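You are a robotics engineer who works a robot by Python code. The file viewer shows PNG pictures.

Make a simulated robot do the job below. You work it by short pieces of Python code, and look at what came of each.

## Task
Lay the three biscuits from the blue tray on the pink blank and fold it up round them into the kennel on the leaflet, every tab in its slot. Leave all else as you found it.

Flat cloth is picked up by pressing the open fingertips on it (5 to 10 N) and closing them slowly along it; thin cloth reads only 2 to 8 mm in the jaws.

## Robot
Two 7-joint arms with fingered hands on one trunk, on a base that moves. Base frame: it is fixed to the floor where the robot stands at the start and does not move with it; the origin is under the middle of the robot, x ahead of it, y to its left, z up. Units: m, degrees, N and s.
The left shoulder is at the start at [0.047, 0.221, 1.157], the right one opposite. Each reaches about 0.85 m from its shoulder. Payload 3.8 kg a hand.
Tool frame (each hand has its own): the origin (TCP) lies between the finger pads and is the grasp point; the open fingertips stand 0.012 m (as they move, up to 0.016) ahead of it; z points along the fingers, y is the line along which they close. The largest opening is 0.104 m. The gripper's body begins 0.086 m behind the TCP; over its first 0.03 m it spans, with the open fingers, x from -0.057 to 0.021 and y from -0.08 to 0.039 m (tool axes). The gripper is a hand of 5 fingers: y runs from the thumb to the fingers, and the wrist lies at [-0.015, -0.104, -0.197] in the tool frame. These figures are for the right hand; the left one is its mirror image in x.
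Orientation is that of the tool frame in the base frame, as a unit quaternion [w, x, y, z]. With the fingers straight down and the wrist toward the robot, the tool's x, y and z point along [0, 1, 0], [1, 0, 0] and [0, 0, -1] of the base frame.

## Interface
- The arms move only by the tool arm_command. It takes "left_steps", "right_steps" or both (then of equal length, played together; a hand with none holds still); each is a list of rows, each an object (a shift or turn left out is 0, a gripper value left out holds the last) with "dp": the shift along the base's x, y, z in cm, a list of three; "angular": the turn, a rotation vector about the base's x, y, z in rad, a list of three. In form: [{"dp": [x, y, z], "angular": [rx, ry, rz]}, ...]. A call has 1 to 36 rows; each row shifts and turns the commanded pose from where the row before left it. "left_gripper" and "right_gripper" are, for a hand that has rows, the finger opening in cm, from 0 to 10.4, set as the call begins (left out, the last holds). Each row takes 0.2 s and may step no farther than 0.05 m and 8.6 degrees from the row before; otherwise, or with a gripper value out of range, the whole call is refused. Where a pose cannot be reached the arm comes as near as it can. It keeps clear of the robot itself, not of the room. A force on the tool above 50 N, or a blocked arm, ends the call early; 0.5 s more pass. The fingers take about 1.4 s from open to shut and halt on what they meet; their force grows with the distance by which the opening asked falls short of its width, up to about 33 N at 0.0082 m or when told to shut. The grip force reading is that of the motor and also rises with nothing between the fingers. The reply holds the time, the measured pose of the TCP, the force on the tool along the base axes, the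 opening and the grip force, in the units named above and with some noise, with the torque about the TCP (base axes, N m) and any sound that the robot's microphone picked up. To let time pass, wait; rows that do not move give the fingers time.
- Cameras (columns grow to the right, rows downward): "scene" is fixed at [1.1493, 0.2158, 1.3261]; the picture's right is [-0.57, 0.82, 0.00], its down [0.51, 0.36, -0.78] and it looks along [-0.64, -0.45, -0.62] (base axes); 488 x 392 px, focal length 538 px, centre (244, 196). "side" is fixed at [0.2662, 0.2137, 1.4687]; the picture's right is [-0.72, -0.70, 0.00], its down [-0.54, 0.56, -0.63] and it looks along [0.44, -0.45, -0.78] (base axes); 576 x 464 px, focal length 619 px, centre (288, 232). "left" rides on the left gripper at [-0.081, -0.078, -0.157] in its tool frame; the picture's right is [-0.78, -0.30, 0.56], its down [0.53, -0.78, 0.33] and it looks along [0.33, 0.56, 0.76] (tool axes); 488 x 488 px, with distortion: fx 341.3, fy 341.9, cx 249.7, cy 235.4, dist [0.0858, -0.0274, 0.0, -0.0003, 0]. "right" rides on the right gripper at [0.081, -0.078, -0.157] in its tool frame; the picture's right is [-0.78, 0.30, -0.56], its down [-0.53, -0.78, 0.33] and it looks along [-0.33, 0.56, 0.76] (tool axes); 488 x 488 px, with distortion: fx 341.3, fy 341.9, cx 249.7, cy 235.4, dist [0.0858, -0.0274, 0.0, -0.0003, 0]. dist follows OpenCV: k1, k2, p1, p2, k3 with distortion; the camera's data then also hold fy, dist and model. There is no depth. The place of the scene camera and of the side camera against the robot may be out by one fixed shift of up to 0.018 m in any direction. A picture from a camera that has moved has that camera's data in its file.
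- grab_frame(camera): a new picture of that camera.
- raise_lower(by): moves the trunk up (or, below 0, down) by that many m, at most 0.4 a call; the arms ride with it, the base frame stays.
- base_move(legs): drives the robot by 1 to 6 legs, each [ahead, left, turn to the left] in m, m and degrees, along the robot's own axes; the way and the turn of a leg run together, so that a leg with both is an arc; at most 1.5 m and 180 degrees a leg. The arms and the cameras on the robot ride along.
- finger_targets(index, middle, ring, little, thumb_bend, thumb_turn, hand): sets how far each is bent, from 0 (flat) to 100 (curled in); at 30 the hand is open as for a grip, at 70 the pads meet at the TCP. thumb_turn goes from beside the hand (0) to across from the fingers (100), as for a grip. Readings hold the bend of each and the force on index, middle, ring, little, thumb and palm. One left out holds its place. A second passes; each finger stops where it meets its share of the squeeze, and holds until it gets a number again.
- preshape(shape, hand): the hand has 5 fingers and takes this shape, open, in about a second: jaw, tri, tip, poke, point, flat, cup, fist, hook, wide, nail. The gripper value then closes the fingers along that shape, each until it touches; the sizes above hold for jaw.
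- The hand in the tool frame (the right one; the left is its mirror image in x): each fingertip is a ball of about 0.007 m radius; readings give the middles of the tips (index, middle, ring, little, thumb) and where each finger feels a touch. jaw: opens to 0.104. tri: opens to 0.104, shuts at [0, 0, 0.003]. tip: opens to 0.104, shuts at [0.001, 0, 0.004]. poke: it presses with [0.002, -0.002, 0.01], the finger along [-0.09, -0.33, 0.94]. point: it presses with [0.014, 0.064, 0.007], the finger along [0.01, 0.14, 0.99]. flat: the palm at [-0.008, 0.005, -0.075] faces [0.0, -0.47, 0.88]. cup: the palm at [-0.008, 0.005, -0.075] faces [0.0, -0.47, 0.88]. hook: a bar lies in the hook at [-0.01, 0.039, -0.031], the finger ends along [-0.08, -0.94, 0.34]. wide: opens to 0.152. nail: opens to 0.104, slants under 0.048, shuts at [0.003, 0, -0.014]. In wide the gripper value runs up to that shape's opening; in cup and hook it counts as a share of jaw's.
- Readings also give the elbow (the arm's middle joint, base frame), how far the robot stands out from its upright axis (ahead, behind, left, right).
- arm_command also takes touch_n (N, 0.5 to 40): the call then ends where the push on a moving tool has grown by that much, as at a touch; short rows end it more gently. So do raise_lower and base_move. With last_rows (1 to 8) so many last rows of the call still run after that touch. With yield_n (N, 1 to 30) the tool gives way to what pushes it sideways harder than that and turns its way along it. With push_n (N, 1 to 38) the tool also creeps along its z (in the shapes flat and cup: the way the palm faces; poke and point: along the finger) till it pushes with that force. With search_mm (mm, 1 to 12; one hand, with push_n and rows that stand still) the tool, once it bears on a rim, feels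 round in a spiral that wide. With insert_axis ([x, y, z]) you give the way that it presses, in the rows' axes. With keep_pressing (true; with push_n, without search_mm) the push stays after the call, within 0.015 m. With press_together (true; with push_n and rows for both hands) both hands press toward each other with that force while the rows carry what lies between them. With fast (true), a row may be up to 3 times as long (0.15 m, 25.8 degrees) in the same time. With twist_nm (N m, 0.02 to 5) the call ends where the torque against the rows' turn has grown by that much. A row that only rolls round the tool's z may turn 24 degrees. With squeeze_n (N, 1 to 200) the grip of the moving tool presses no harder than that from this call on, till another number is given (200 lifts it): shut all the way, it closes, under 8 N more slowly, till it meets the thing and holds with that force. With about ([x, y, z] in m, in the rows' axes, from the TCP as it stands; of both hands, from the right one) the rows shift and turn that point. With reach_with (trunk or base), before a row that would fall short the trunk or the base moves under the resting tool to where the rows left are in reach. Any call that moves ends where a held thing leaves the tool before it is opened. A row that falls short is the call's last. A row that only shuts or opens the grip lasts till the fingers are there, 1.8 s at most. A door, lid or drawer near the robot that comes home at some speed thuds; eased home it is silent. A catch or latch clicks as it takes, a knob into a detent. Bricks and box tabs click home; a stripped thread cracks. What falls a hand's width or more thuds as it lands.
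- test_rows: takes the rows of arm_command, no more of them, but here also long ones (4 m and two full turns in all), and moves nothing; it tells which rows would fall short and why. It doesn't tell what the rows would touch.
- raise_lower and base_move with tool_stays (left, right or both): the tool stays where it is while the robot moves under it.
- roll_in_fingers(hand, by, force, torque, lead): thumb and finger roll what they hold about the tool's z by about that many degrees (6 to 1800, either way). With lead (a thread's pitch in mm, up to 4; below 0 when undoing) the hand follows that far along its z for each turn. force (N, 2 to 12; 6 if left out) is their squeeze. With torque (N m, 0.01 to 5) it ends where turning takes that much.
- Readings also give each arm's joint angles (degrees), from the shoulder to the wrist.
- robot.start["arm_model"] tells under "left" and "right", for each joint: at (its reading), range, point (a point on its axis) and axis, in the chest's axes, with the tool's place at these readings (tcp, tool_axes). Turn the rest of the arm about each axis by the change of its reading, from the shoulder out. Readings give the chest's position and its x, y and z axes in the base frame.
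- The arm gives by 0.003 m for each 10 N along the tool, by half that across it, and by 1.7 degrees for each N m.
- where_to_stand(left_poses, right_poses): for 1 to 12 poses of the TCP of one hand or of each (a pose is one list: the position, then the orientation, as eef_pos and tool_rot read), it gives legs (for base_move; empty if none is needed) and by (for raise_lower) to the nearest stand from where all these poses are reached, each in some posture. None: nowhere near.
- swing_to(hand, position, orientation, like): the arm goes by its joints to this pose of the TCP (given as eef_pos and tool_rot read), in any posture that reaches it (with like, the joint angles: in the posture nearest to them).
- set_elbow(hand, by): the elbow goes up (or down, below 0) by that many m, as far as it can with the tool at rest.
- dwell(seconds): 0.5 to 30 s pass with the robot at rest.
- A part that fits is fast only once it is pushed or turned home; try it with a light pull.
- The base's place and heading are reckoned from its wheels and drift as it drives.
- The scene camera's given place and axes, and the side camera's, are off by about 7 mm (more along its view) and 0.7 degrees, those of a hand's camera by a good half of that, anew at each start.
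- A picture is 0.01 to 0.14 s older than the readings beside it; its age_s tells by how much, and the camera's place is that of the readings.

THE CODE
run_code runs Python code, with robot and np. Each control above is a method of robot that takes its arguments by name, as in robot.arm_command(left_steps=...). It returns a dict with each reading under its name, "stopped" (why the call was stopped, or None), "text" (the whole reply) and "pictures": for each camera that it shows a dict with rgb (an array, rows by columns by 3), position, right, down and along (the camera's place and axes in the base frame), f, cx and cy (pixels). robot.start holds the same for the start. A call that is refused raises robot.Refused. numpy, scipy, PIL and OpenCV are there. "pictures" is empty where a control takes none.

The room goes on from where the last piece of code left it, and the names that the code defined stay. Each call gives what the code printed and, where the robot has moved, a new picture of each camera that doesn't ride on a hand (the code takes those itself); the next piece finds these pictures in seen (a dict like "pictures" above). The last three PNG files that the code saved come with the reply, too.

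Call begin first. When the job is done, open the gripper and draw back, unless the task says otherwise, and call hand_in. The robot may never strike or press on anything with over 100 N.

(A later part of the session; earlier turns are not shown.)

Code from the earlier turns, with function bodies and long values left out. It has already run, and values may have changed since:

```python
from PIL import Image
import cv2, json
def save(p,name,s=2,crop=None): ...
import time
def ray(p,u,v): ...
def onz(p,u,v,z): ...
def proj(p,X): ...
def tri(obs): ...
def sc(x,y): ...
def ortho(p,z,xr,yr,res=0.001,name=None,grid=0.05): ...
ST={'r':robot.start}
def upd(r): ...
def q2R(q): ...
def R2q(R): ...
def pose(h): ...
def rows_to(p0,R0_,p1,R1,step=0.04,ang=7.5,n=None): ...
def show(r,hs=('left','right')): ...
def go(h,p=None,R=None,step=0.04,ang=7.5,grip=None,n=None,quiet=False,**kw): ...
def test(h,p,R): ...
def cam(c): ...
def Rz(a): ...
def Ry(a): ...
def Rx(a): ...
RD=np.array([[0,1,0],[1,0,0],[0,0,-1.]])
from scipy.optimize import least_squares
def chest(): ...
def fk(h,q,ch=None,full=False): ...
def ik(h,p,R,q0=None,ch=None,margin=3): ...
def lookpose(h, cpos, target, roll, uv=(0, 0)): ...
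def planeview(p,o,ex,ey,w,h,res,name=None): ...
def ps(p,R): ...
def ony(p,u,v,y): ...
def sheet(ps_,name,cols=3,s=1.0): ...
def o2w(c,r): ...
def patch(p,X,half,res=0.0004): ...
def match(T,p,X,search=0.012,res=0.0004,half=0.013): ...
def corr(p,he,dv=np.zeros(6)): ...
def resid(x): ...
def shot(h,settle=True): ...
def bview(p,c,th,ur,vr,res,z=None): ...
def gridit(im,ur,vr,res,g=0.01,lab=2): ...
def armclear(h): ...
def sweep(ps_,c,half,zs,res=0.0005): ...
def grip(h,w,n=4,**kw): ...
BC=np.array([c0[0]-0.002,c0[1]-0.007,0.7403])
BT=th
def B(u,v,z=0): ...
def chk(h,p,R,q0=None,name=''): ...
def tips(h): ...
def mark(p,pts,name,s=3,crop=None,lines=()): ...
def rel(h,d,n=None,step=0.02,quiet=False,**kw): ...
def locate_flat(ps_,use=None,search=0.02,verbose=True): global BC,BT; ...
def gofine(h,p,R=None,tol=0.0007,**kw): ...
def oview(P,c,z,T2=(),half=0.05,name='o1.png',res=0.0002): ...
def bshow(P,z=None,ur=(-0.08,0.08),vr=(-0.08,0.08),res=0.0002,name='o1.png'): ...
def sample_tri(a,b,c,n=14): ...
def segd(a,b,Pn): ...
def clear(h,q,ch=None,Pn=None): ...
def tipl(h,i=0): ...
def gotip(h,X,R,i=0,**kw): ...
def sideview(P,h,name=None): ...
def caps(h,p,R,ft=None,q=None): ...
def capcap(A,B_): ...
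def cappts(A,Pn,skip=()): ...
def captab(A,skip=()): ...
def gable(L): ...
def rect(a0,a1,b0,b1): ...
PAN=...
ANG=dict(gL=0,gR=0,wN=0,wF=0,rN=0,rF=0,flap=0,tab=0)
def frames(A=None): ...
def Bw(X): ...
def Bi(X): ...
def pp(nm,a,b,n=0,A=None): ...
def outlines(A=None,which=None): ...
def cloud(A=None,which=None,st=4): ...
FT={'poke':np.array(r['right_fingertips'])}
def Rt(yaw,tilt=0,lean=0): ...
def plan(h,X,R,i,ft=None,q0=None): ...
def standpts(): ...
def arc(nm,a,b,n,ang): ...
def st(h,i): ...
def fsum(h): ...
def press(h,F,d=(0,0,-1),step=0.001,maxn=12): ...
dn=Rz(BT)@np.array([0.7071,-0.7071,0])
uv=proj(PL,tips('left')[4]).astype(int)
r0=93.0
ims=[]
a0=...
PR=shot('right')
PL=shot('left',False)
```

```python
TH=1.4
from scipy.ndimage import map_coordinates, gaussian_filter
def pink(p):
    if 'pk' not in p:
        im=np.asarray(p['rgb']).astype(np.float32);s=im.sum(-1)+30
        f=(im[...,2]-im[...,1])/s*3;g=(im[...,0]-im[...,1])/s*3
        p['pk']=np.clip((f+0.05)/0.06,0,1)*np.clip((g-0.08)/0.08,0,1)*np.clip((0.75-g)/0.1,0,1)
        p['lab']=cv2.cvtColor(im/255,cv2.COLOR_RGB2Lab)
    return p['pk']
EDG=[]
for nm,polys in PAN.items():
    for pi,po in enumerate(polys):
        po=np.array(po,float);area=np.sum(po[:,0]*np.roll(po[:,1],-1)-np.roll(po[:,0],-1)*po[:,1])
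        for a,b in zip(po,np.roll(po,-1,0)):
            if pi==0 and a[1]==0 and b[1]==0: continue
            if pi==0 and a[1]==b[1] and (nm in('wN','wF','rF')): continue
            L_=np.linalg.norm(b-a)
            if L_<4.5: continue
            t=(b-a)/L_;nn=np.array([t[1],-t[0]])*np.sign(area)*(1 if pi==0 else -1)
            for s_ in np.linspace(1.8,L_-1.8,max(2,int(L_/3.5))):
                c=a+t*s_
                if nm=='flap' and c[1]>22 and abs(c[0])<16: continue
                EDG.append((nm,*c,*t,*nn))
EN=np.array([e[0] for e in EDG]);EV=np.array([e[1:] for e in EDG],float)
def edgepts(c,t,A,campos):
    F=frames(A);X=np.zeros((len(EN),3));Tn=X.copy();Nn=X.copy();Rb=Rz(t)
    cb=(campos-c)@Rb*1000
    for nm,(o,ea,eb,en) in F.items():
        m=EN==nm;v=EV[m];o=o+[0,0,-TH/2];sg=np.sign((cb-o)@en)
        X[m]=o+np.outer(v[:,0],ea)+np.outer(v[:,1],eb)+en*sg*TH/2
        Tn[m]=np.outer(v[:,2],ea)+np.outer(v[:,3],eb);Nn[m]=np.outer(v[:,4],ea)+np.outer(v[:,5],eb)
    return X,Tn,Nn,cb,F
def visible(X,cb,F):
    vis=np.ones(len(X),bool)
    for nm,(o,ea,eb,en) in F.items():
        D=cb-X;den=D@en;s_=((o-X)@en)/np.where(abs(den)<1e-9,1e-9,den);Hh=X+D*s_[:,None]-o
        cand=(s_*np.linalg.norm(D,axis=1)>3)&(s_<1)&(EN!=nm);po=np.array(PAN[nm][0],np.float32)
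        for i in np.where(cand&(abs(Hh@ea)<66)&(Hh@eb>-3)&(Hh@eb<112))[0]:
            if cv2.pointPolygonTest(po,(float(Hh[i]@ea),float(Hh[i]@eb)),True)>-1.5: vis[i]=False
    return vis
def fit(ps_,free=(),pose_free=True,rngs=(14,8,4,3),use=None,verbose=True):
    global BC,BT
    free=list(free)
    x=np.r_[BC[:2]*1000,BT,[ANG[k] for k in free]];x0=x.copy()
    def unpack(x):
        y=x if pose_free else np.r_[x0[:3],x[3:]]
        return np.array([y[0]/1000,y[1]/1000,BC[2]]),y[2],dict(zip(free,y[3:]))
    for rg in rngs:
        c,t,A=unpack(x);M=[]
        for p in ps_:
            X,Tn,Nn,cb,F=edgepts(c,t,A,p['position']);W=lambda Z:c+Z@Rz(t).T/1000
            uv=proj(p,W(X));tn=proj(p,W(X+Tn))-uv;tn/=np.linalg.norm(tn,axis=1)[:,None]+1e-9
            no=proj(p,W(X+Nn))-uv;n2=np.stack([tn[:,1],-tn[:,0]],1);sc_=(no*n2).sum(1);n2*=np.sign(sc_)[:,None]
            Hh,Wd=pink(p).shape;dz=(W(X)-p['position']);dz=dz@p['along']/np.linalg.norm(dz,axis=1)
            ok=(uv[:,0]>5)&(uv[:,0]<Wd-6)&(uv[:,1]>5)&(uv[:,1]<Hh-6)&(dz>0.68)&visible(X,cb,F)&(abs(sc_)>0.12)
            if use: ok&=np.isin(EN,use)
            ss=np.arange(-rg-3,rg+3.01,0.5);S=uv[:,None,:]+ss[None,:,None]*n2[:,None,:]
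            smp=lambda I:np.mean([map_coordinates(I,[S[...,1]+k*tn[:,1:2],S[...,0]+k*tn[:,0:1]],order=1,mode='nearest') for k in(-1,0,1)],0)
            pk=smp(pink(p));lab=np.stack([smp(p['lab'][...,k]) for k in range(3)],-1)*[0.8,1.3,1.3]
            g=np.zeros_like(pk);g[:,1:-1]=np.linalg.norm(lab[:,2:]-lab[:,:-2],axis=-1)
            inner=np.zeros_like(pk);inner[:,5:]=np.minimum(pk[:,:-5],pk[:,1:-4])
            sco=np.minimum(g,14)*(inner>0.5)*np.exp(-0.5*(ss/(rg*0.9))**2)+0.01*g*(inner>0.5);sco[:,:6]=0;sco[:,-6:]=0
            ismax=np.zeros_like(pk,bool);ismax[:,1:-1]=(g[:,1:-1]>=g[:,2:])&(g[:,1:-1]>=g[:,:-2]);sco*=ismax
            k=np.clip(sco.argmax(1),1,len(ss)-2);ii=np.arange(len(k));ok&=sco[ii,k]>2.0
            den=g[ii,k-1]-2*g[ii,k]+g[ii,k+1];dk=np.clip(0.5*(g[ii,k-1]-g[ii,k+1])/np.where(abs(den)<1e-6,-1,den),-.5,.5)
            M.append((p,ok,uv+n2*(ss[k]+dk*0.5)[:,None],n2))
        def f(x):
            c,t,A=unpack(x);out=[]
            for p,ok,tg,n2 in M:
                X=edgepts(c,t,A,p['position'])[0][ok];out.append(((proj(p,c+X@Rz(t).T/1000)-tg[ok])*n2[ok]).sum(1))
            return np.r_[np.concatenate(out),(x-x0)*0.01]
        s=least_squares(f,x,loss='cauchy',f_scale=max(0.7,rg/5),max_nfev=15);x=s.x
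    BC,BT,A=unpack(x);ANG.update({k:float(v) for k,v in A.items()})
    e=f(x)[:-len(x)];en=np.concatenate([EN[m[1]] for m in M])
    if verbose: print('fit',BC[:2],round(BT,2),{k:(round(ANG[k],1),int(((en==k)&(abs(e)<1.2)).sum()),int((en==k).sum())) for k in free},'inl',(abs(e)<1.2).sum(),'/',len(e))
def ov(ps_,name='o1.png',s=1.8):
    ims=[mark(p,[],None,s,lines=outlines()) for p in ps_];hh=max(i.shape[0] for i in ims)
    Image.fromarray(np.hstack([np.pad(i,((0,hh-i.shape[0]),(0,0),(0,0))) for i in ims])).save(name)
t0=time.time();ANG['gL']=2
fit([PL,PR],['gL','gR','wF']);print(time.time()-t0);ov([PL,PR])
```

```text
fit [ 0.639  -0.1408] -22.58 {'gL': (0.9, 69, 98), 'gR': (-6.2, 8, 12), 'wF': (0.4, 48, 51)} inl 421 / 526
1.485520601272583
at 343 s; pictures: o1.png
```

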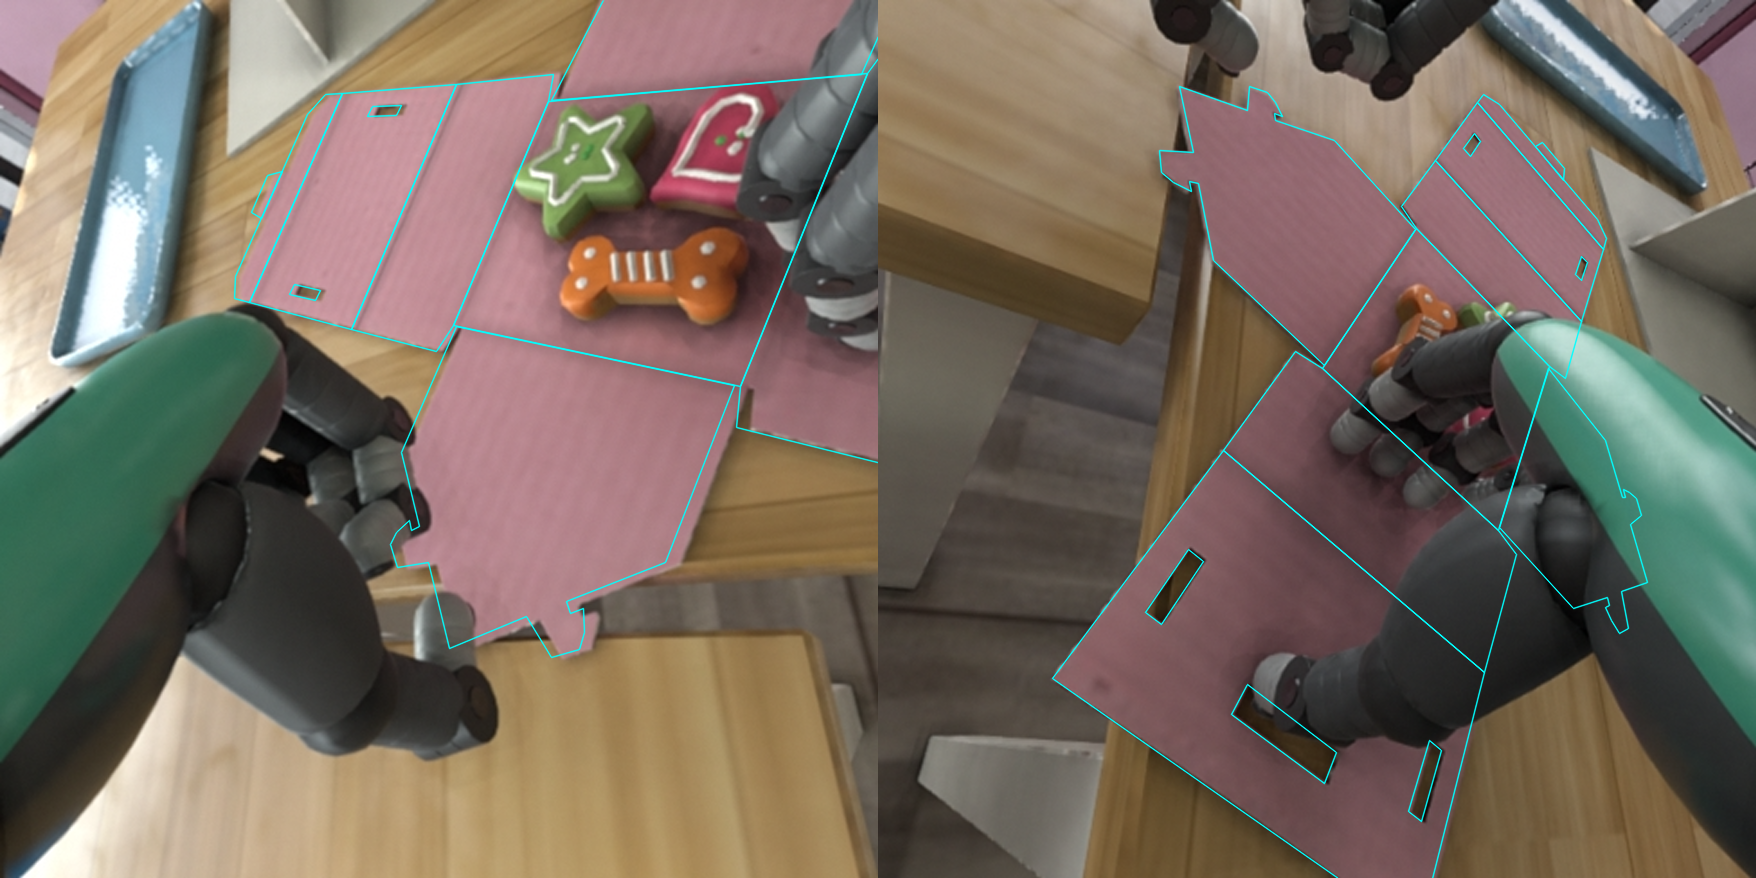

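```python
ANG.update(gL=0,gR=0,wF=0)
r=rel('left',[-0.03,0.10,0.10],n=5,quiet=True)
r=rel('right',[0,0,0.06],n=6,quiet=True)
r=upd(robot.preshape(shape='wide',hand='right'));r=grip('right',11.8,5)
r=go('right',B(-20,-30,110),Rt(0))
PL=shot('left');PR=shot('right')
fit([PL]);fit([PR]);ov([PL,PR])
print(np.array(ST['r']['right_fingertips']).round(3))
# table edges
ortho(PL,0.739,(0.40,0.80),(-0.2,0.15),0.0005,'o2.png',0.02);
```

```text
right pos [0.606, -0.1613, 0.8506] F [0.6, 0.4, 0.4] w 0.1163 gf 0.1 ff [0.1, 0.1, 0.0, 0.1, 0.1, 0.0] q [89.4, 24.5, -78.4, 97.0, 40.9, -97.5, 87.8]
fit [ 0.6364 -0.1407] -22.65 {} inl 300 / 302
fit [ 0.6375 -0.1407] -22.56 {} inl 241 / 266
[[ 0.006  0.066 -0.   ]
 [-0.011  0.066 -0.001]
 [-0.027  0.067 -0.004]
 [-0.043  0.063 -0.024]
 [ 0.001 -0.066 -0.003]]
at 352 s; pictures: scene, side, o1.png, o2.png
```

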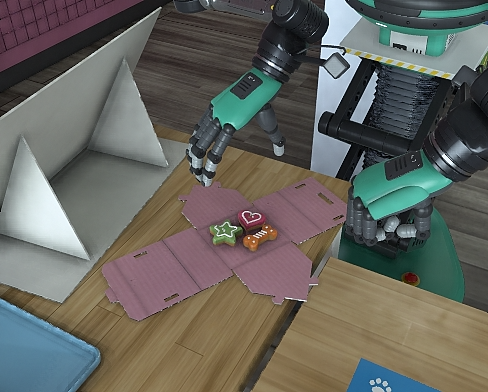

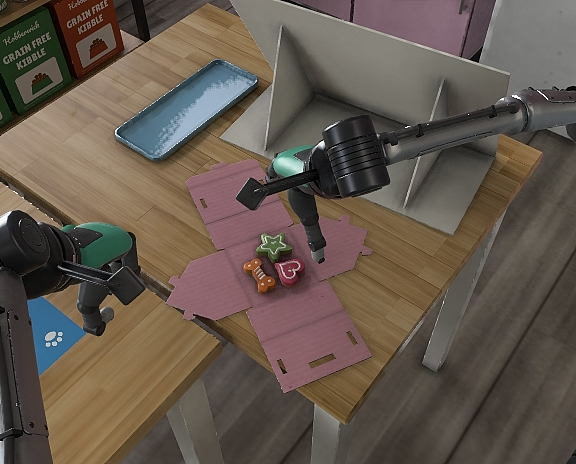

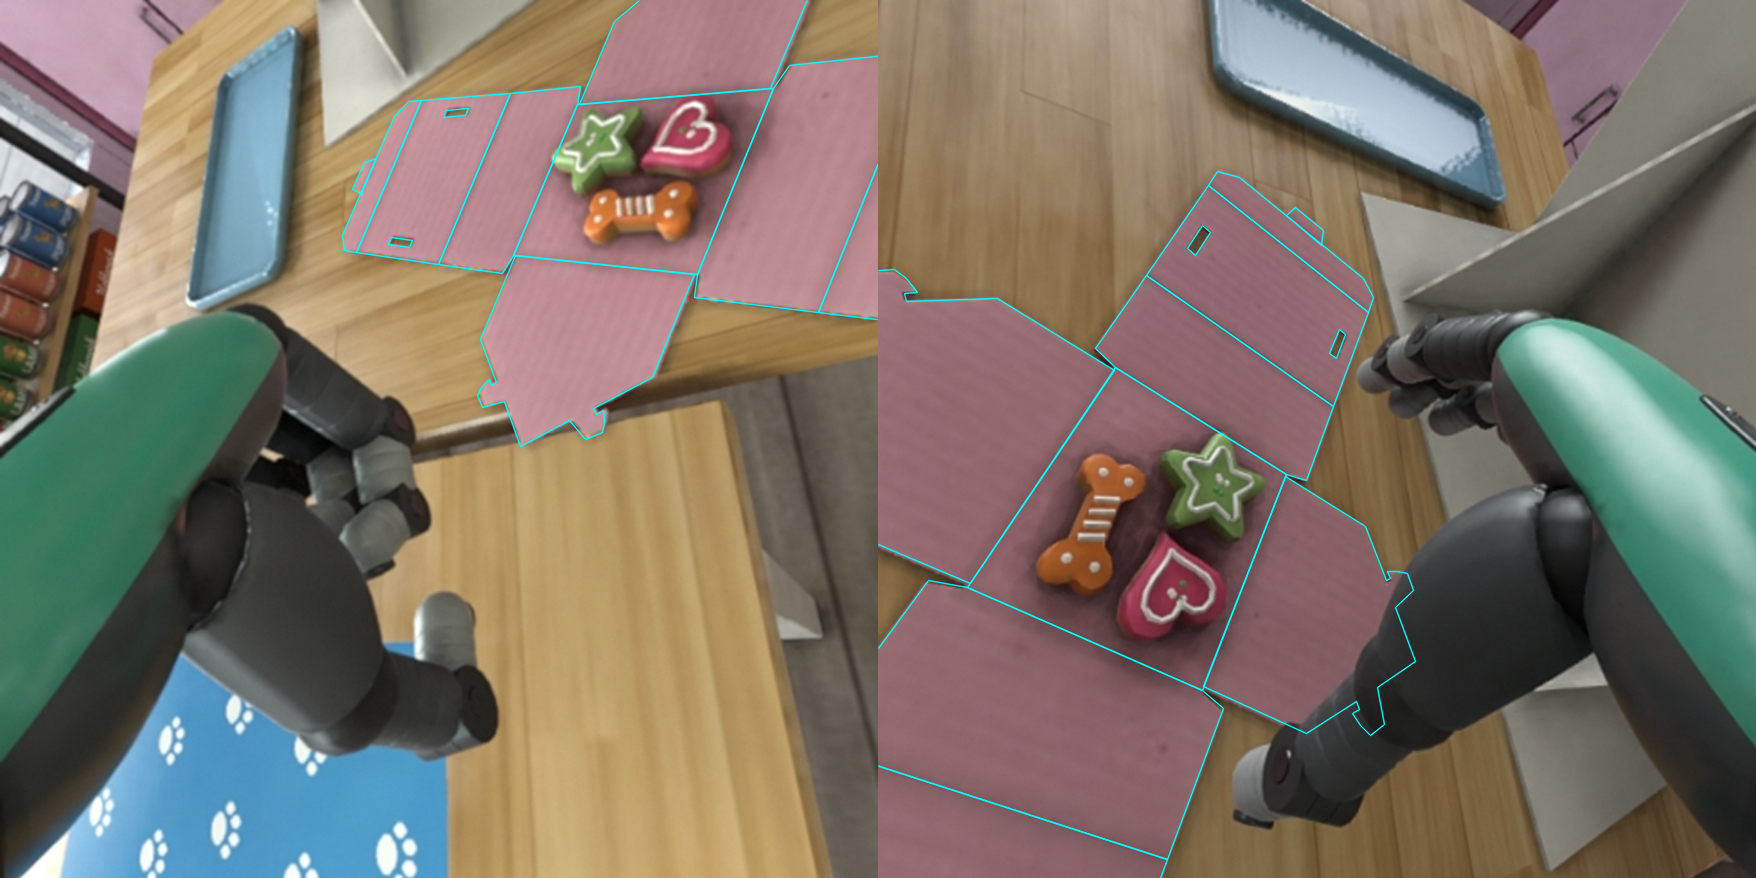

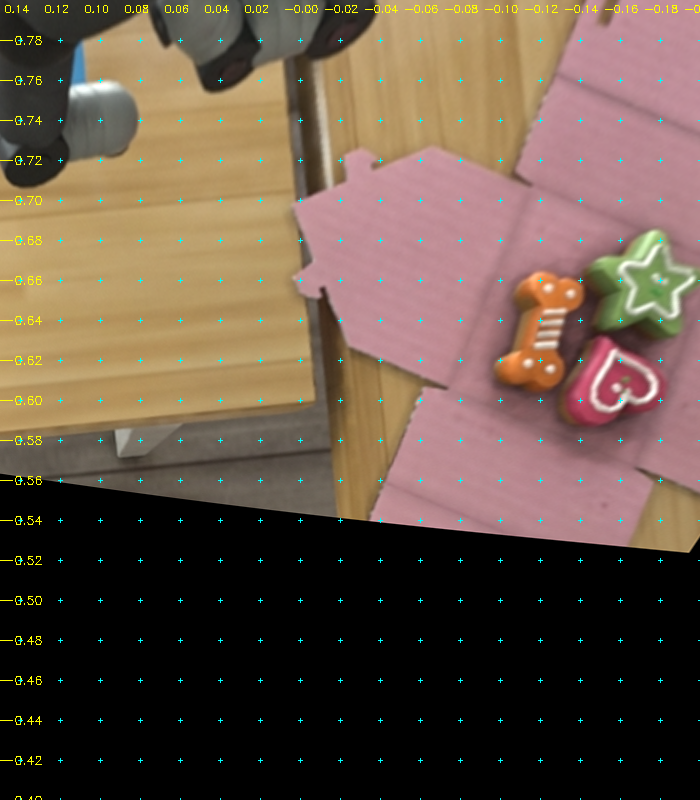

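```python
def ffs(h):
    f=ST['r'][h+'_finger forces'];return sum(f[:4]),f[4]
def clamp(h,F=3.0,maxn=16):
    r=rel(h,[0,0,-0.018],n=12,touch_n=1.5,quiet=True)
    for k in range(maxn):
        a,b=ffs(h)
        if a>=F and b>=F and max(a,b)<3.5*F:break
        p,R=pose(h);T=tips(h);sp=np.linalg.norm(T[0]-T[4])
        da=np.clip((F*1.4-a)*0.00025,-0.0008,0.0009);db=np.clip((F*1.4-b)*0.00025,-0.0008,0.0009)
        ax=np.cross([0,0,1.],R[:,1]);ax/=np.linalg.norm(ax)
        r=upd(robot.arm_command(**{h+'_steps':[{'dp':[0,0,-(da+db)/2*100],'angular':[float(t) for t in ax*(da-db)/sp]}]}))
    print('clamp',k,ST['r'][h+'_finger forces'],ST['r'][h+'_force'],Bi(tips(h))[[0,1,4]].round(0).tolist())
Rh=Rt(0,-1)
r=go('right',B(0,3,45),Rh,step=0.025)
r=go('right',B(0,3,17),Rh,step=0.012)
clamp('right')
```

```text
right pos [0.6381, -0.1403, 0.7843] F [-0.3, -0.2, 0.2] w 0.1163 gf 0.1 ff [0.0, 0.0, 0.0, 0.0, 0.0, 0.0] q [85.8, 18.2, -83.0, 84.7, 35.6, -88.0, 88.2]
right pos [0.6395, -0.1353, 0.7582] F [-1.0, -0.2, 0.0] w 0.1163 gf 0.1 ff [0.0, 0.0, 0.0, 0.0, 0.0, 0.1] q [83.5, 16.6, -84.3, 82.0, 33.1, -86.2, 89.4]
clamp 7 [0.1, 3.0, 0.0, 0.0, 3.4, 0.0] [-2.6, -1.5, 5.6] [[66.0, 10.0, 10.0], [67.0, -6.0, 10.0], [-66.0, 5.0, 8.0]]
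at 359 s; pictures: scene, side
```

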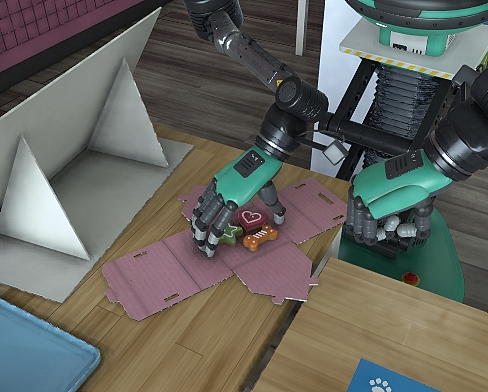

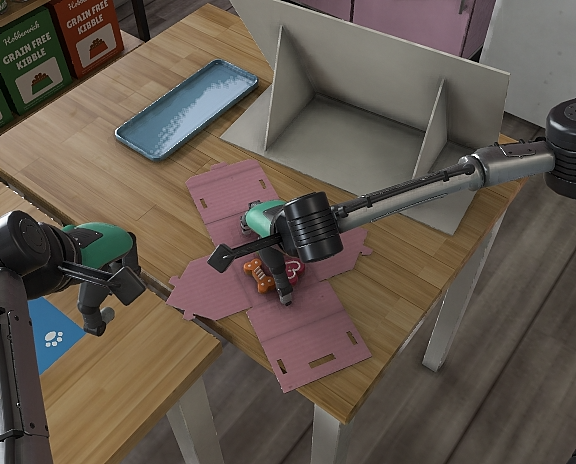

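```python
def slide(h,c1,t1,F=3.0,seg=0.03,sega=12):
    global BC,BT
    c1=np.array([c1[0],c1[1],BC[2]]);n=int(max(1,np.ceil(np.linalg.norm(c1-BC)/seg),np.ceil(abs(t1-BT)/sega)))
    dc=(c1-BC)/n;dt=(t1-BT)/n
    for k in range(n):
        p,R=pose(h);off=p-BC;off[2]=0;m=8;rows=[]
        for j in range(m):
            d=dc/m+Rz(dt*(j+1)/m)@off-Rz(dt*j/m)@off
            rows.append({'dp':[float(t) for t in d*100],'angular':[0,0,float(np.radians(dt/m))]})
        r=upd(robot.arm_command(**{h+'_steps':rows},touch_n=12));BC=BC+dc;BT+=dt
        a,b=ffs(h);print(' seg',k,round(a,1),round(b,1),r[h+'_force'],r.get('stopped') or '')
        if r.get('stopped'): return
        for j in range(5):
            a,b=ffs(h)
            if min(a,b)>=F*0.7 and max(a,b)<3*F:break
            p,R=pose(h);T=tips(h);sp=np.linalg.norm(T[0]-T[4])
            da=np.clip((F*1.3-a)*0.0002,-0.0007,0.0007);db=np.clip((F*1.3-b)*0.0002,-0.0007,0.0007)
            ax=np.cross([0,0,1.],R[:,1]);ax/=np.linalg.norm(ax)
            upd(robot.arm_command(**{h+'_steps':[{'dp':[0,0,-(da+db)/2*100],'angular':[float(t) for t in ax*(da-db)/sp]}]}))
slide('right',(0.60,-0.150),-22)
PL=shot('left');fit([PL])
slide('right',(0.545,-0.158),-12)
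PL=shot('left');PR=shot('right',False);fit([PL]);ov([PL,PR])
```

```text
seg 0 2.4 3.0 [2.2, 0.5, 4.6] 
 seg 1 2.7 3.2 [2.6, 0.8, 6.1] 
fit [ 0.6063 -0.1479] -21.62 {} inl 251 / 255
 seg 0 3.4 3.3 [2.2, 1.3, 7.0] 
 seg 1 3.1 1.7 [1.8, 0.3, 5.2] 
 seg 2 2.3 5.3 [0.5, 0.0, 7.6] 
fit [ 0.5525 -0.1556] -13.4 {} inl 201 / 210
at 372 s; pictures: scene, side, o1.png
```

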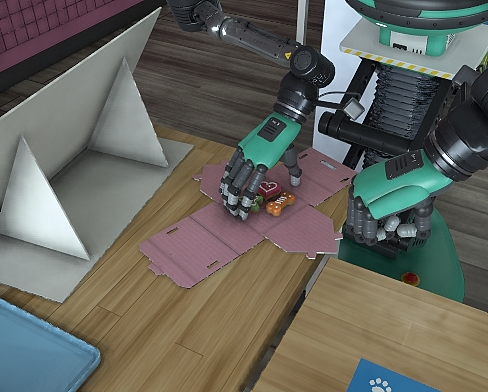

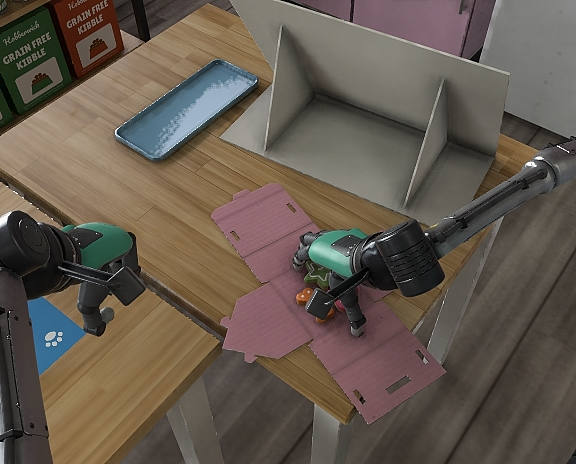

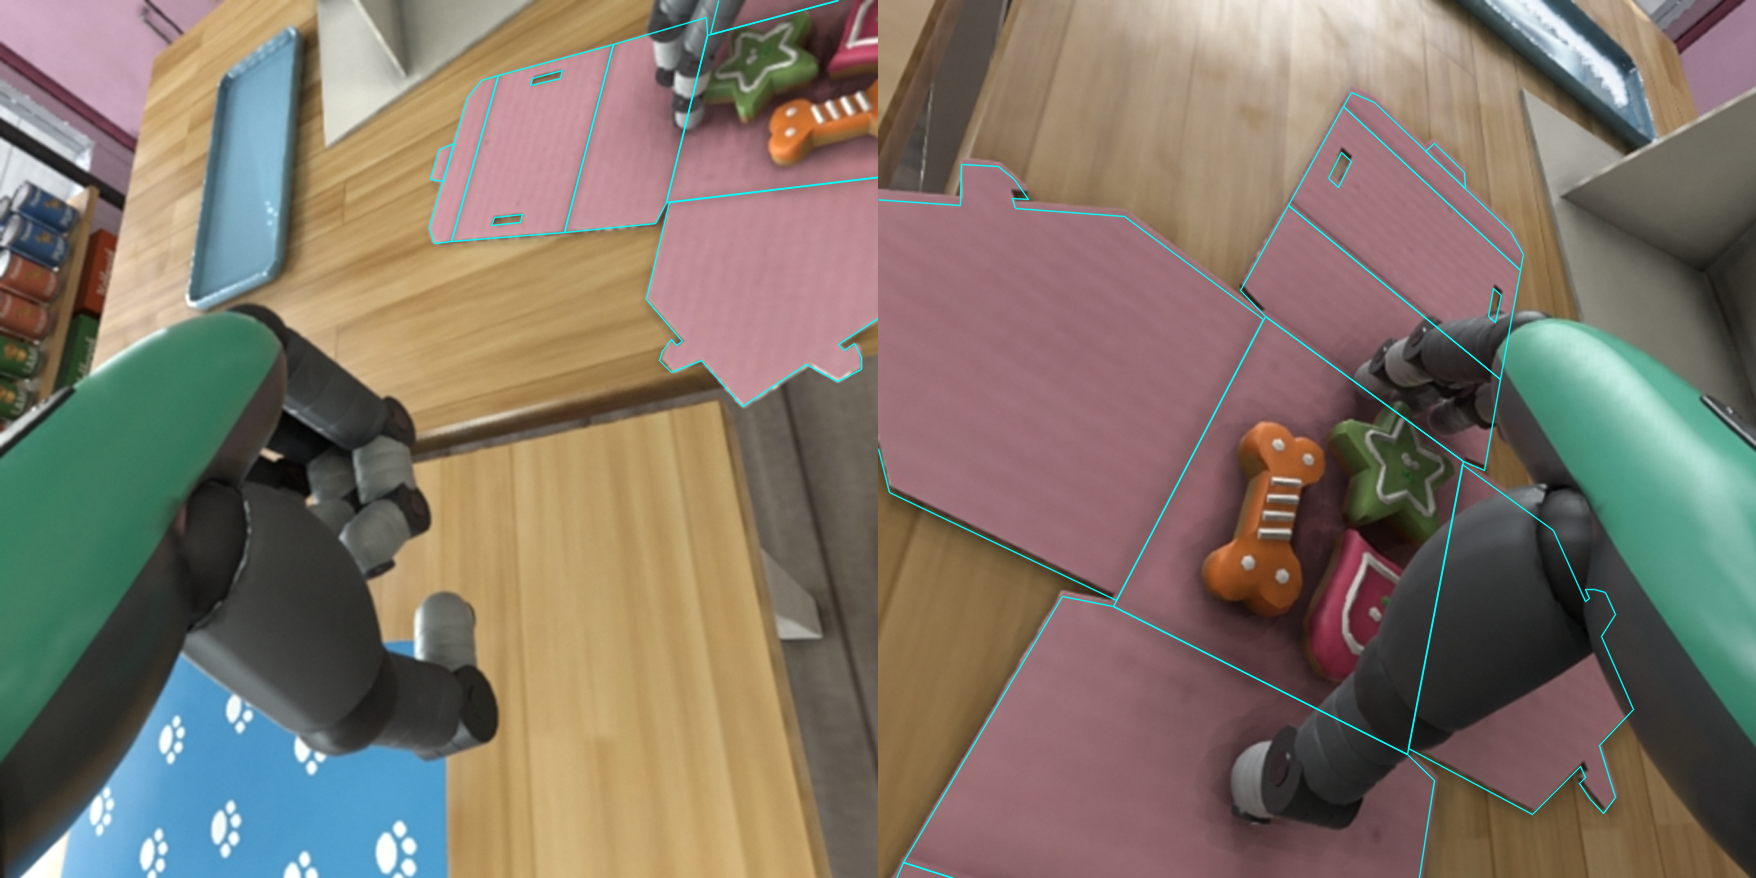

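```python
slide('right',(0.542,-0.150),2)
slide('right',(0.540,-0.132),2)
r=rel('right',[0,0,0.004],n=4,quiet=True)
r=rel('right',[0,0,0.06],n=4,quiet=True)
r=go('left',[0.56,0.07,0.86],Rz(-70)@RD)
PL=shot('left');PR=shot('right',False);fit([PR],rngs=(24,14,8,4,3));fit([PL]);ov([PL,PR])
```

```text
seg 0 1.7 4.4 [1.0, 1.3, 6.5] 
 seg 1 3.1 5.1 [0.3, 0.4, 7.7] 
 seg 0 3.7 3.5 [0.3, -3.5, 6.9] 
left pos [0.5575, 0.0696, 0.8618] F [0.0, 0.4, 0.2] w 0.0184 gf 0.1 ff [0.0, 0.0, 0.0, 0.1, 0.0, 0.0] q [81.1, 60.5, -64.8, 100.6, 101.2, -66.4, -35.7]
fit [ 0.5434 -0.1381] -0.23 {} inl 22 / 34
fit [ 0.545  -0.1489] -7.97 {} inl 310 / 336
at 384 s; pictures: scene, side, o1.png
```

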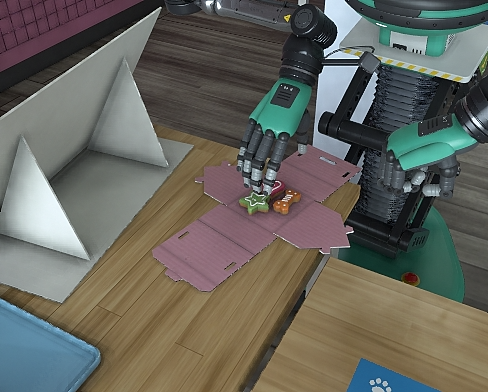

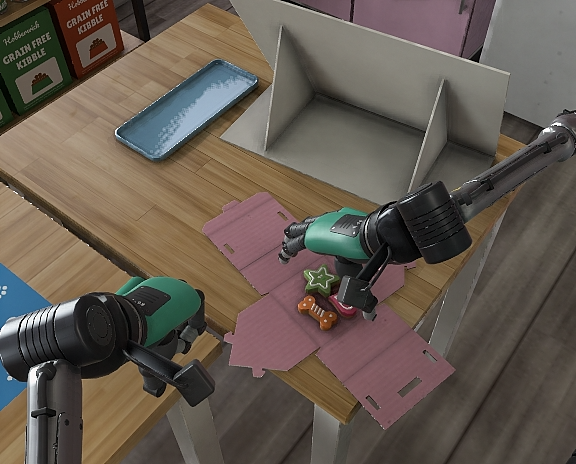

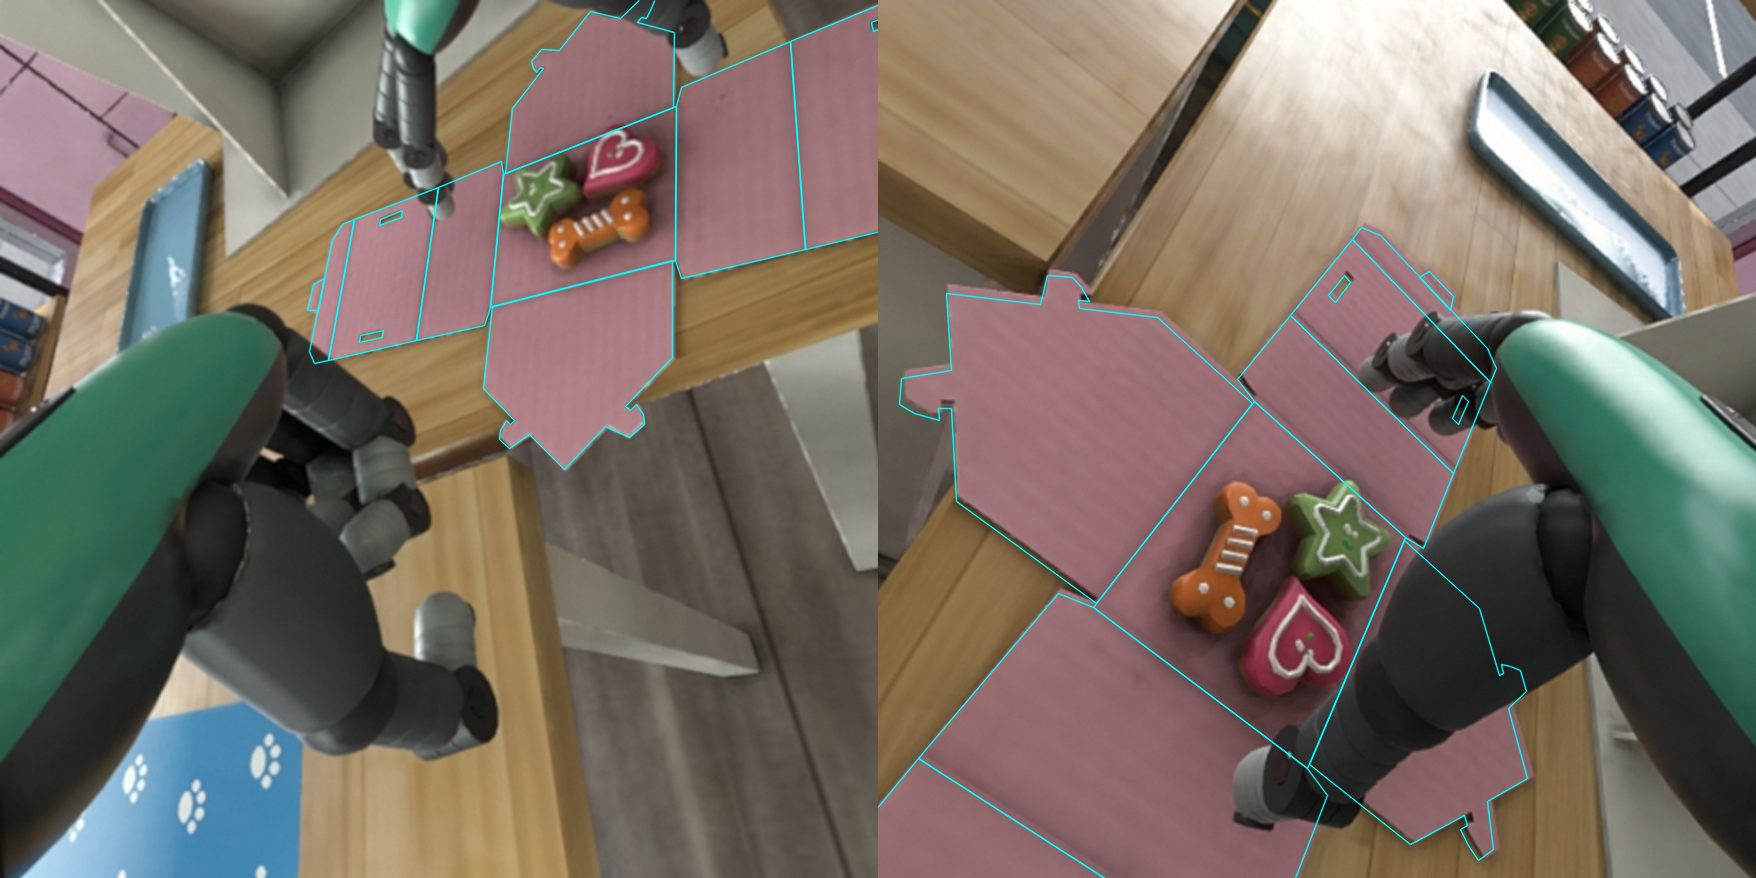

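```python
r=upd(robot.preshape(shape='point',hand='right'))
r=upd(robot.finger_targets(hand='right',index=27,middle=27));print(r['right_bend'],np.array(r['right_fingertips']).round(3).tolist())
r=upd(robot.finger_targets(hand='left',index=100,middle=100,ring=100,little=100));print(r['left_bend'],np.array(r['left_fingertips']).round(3).tolist())
Rh=Rt(10,-10)
H=plan('right',B(-74,25,7),Rh,0);print('hold',H['e'],H['q'].round(0),cappts(H['C'],standpts()),captab(H['C'],('index','middle')))
for yaw,tilt in ((-60,-12),(-75,-12),(-90,-12)):
  for ang,b in ((-5,94),(0,94),(45,96),(90,98),(120,99)):
    L_=plan('left',arc('gL',-2,b,-9.5,ang),Rt(yaw,tilt),4)
    print(yaw,ang,L_['e'],L_['q'].round(0),capcap(L_['C'],H['C']),cappts(L_['C'],cloud({'gL':max(ang,0)},['gL']),('thumb',)),cappts(H['C'],cloud({'gL':ang},['gL'])),captab(L_['C'],('thumb','thumbp')))
```

```text
[30.0, 95.0, 100.0, 100.0, 99.0, 87.0] [[0.007, 0.061, 0.002], [-0.01, -0.006, -0.049], [-0.024, -0.009, -0.062], [-0.037, -0.009, -0.067], [0.018, 0.03, -0.026]]
[100.0, 100.0, 100.0, 100.0, 43.0, 100.0] [[-0.006, -0.005, -0.057], [0.01, -0.006, -0.056], [0.025, -0.01, -0.062], [0.036, -0.009, -0.067], [-0.001, -0.028, -0.015]]
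hold 0.0 [ 75.  32. -99. 131.   9. -95.  97.] (0.111, 'elbow') (0.026, 'thumb')
-60 -5 0.0 [ 65.  47. -70.  92.  95. -40. -42.] (0.095, 'knuck', 'indexp') (-0.002, 'index') (0.026, 'index') (-0.001, 'index')
-60 0 0.0 [ 65.  47. -70.  92.  95. -40. -41.] (0.096, 'knuck', 'indexp') (0.006, 'index') (0.026, 'index') (0.007, 'index')
-60 45 0.0 [ 72.  48. -69.  99.  92. -45. -30.] (0.096, 'index', 'indexp') (0.009, 'thumbbase') (0.026, 'index') (0.078, 'index')
-60 90 0.0 [ 76.  41. -69. 101.  83. -48. -16.] (0.078, 'thumb', 'indexp') (0.011, 'index') (0.025, 'indexp') (0.114, 'index')
-60 120 0.0 [ 76.  33. -71.  99.  75. -48.  -9.] (0.056, 'thumbp', 'indexp') (0.015, 'index') (0.014, 'indexp') (0.107, 'index')
-75 -5 0.0 [ 65.  42. -66.  83. 105. -53. -63.] (0.084, 'knuck', 'indexp') (-0.002, 'index') (0.026, 'index') (-0.001, 'index')
-75 0 0.0 [ 65.  43. -66.  84. 106. -53. -62.] (0.086, 'knuck', 'indexp') (0.003, 'thumbp') (0.026, 'index') (0.007, 'index')
-75 45 0.0 [ 72.  44. -66.  91. 104. -56. -51.] (0.084, 'index', 'indexp') (0.009, 'thumbbase') (0.026, 'index') (0.078, 'index')
-75 90 0.0 [ 77.  38. -68.  94.  99. -55. -39.] (0.078, 'thumb', 'indexp') (0.012, 'index') (0.025, 'indexp') (0.114, 'index')
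-75 120 0.0 [ 78.  31. -71.  92.  94. -53. -34.] (0.062, 'thumbp', 'indexp') (0.015, 'index') (0.014, 'indexp') (0.107, 'index')
-90 -5 0.0 [ 67.  37. -65.  74. 110. -67. -78.] (0.075, 'indexp', 'index') (-0.002, 'index') (0.026, 'index') (-0.001, 'index')
-90 0 0.0 [ 67.  37. -65.  75. 110. -67. -77.] (0.076, 'indexp', 'index') (0.002, 'thumbp') (0.026, 'index') (0.007, 'index')
-90 45 0.0 [ 73.  39. -64.  83. 110. -69. -67.] (0.074, 'indexp', 'indexp') (0.009, 'thumbbase') (0.026, 'index') (0.078, 'index')
-90 90 0.0 [ 78.  33. -66.  85. 108. -67. -57.] (0.078, 'thumb', 'indexp') (0.013, 'index') (0.025, 'indexp') (0.114, 'index')
-90 120 0.0 [ 78.  26. -69.  83. 104. -63. -53.] (0.068, 'thumbp', 'indexp') (0.016, 'index') (0.014, 'indexp') (0.107, 'index')
at 388 s; pictures: scene, side
```

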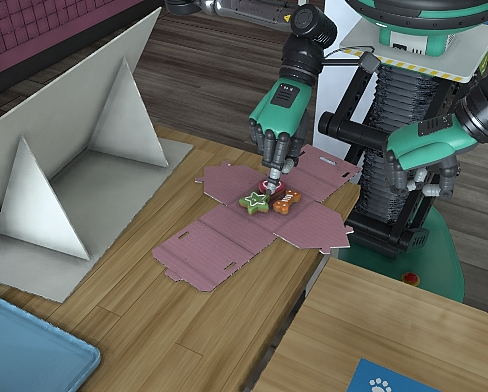

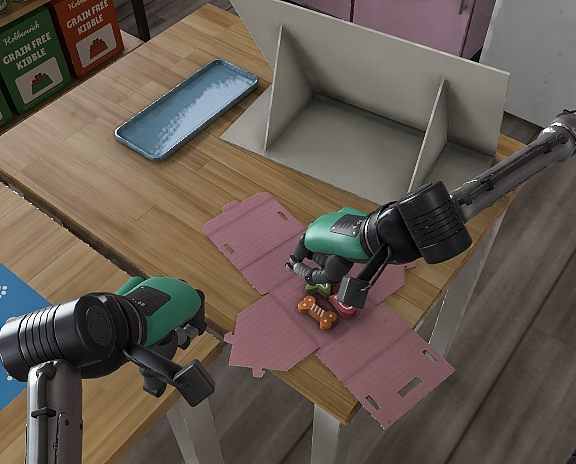

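```python
r=rel('right',[0,0,0.03],n=2,quiet=True)
def ftg(h,**kw):
    r=upd(robot.finger_targets(hand=h,**kw));print(h,r[h+'_bend'],np.array(r[h+'_fingertips']).round(3).tolist(),r[h+'_finger forces']);return r
ftg('right',thumb_bend=40,thumb_turn=100)
ftg('right',index=27,middle=27)
ftg('right',index=27,middle=27)
ftg('right',thumb_bend=92,thumb_turn=100);
```

```text
right [33.0, 78.0, 100.0, 100.0, 83.0, 91.0] [[0.006, 0.052, 0.004], [-0.01, 0.006, -0.021], [-0.024, -0.009, -0.062], [-0.037, -0.009, -0.067], [0.013, 0.006, -0.005]] [0.0, 0.0, 0.1, 0.0, 0.0, 0.0]
right [30.0, 72.0, 100.0, 100.0, 61.0, 99.0] [[0.006, 0.059, 0.004], [-0.01, 0.017, -0.013], [-0.024, -0.009, -0.062], [-0.037, -0.009, -0.067], [0.004, -0.024, 0.005]] [0.1, 0.0, 0.1, 0.1, 0.1, 0.0]
right [35.0, 59.0, 100.0, 100.0, 41.0, 99.0] [[0.006, 0.049, 0.005], [-0.01, 0.028, -0.008], [-0.024, -0.009, -0.062], [-0.037, -0.009, -0.067], [0.0, -0.047, 0.003]] [0.0, 0.0, 0.0, 0.0, 0.1, 0.0]
right [32.0, 44.0, 100.0, 100.0, 63.0, 100.0] [[0.007, 0.055, 0.004], [-0.011, 0.044, -0.003], [-0.024, -0.009, -0.062], [-0.037, -0.009, -0.067], [-0.0, -0.013, 0.001]] [0.1, 0.0, 0.0, 0.0, 0.0, 0.0]
at 394 s; pictures: scene, side
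```

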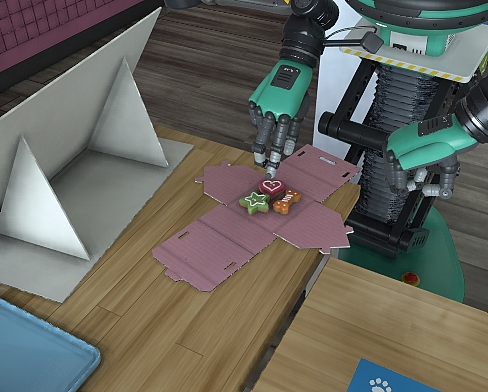

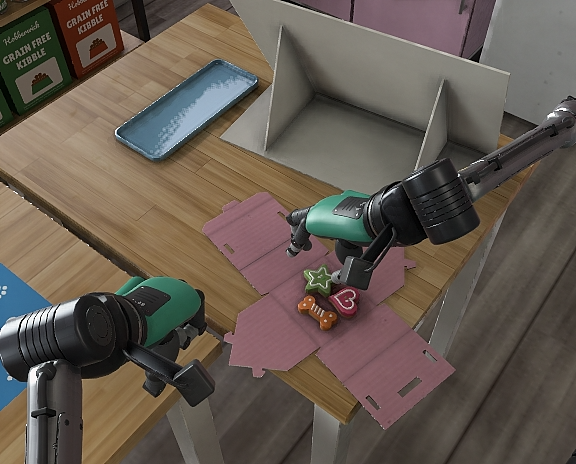

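```python
r=upd(robot.arm_command(right_steps=[{'dp':[0,0,0]}],squeeze_n=20))
r=upd(robot.dwell(seconds=3));print(r['right_bend'])
ftg('right',index=27,middle=27,thumb_bend=100,thumb_turn=100)
r=upd(robot.dwell(seconds=3));print(r['right_bend'],np.array(r['right_fingertips']).round(3).tolist(),r['right_finger forces'])
print(r['left_bend'],np.array(r['left_fingertips']).round(3).tolist())
```

```text
[29.0, 27.0, 100.0, 100.0, 91.0, 100.0]
right [28.0, 27.0, 100.0, 100.0, 94.0, 100.0] [[0.007, 0.062, 0.002], [-0.011, 0.064, 0.003], [-0.024, -0.009, -0.062], [-0.037, -0.009, -0.067], [0.011, 0.034, -0.028]] [0.0, 0.0, 0.0, 0.0, 0.1, 0.0]
[27.0, 27.0, 100.0, 100.0, 96.0, 100.0] [[0.006, 0.062, 0.0], [-0.011, 0.064, 0.003], [-0.024, -0.009, -0.062], [-0.037, -0.009, -0.067], [0.009, 0.034, -0.029]] [0.1, 0.1, 0.0, 0.0, 0.0, 0.0]
[100.0, 100.0, 100.0, 100.0, 43.0, 95.0] [[-0.006, -0.005, -0.057], [0.01, -0.006, -0.056], [0.025, -0.01, -0.062], [0.036, -0.009, -0.067], [-0.001, -0.028, -0.015]]
at 402 s; pictures: scene, side
```

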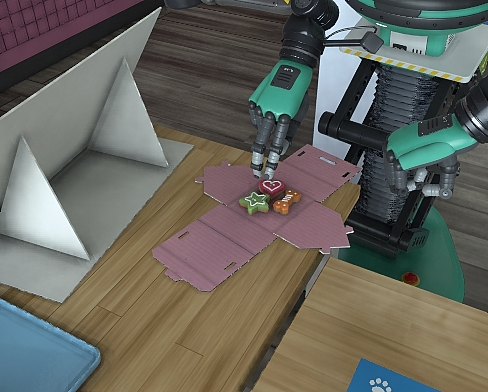

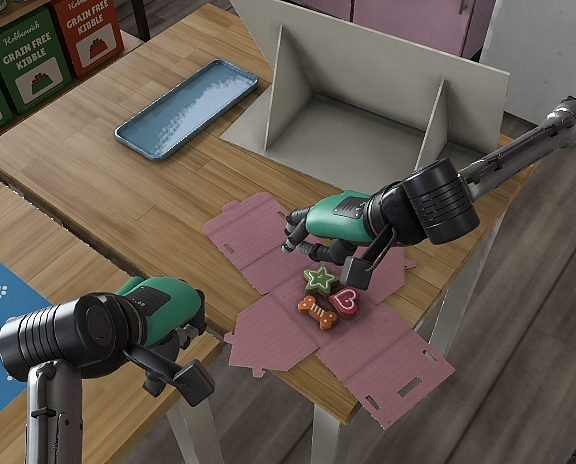

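```python
FT['two']=np.array(ST['r']['right_fingertips'])
Rh=Rt(10,-10,-4)
r=gotip('right',B(-74,25,50),Rh,step=0.025,quiet=True)
r=gotip('right',B(-74,25,16),Rh,step=0.012,quiet=True)
r=rel('right',[0,0,-0.016],n=10,touch_n=1.5,quiet=True);press('right',5);st('right',0)
Rn=Rt(-68,-18);yv=Rn[:,1].copy();yv[2]=0;yv/=np.linalg.norm(yv)
X1=arc('gL',-3,96,-12.5,0)
r=gotip('left',X1-yv*0.028+[0,0,0.06],Rn,4,step=0.025,quiet=True)
PL=shot('left');fit([PL],['gL']);ANG['gL']=0
X1=arc('gL',-3,96,-13,0)
r=gotip('left',X1-yv*0.028,Rn,4,step=0.006,touch_n=3,quiet=True);st('left',4)
r=gotip('left',X1,Rn,4,step=0.004,touch_n=3,quiet=True);st('left',4)
PL=shot('left');PR=shot('right',False);ov([PL,PR]);st('right',0)
```

```text
press right 3 [0.1, 6.6, 0.0, 0.1, 0.0, 0.0] [-1.7, 1.4, 6.5]
right tip [-72.2  28.4  11.4] F(u,v,z) [-1.9  1.2  6.5] ff [0.1, 6.6, 0.0, 0.1, 0.0, 0.0] 
fit [ 0.5463 -0.1503] -8.2 {'gL': (-0.2, 61, 80)} inl 209 / 234
left tip [-12.4 172.5 -11.4] F(u,v,z) [ 0.6 -0.8  0.6] ff [0.0, 0.1, 0.1, 0.0, 0.0, 0.0] 
left tip [ -1.7 144.5 -15.3] F(u,v,z) [-0.  -0.6 -0.3] ff [0.1, 0.0, 0.0, 0.1, 0.0, 0.0] 
right tip [-71.9  28.6   9.5] F(u,v,z) [-2.2  0.4  7.3] ff [0.1, 7.1, 0.0, 0.1, 0.0, 0.0]
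at 416 s; pictures: scene, side, o1.png
```

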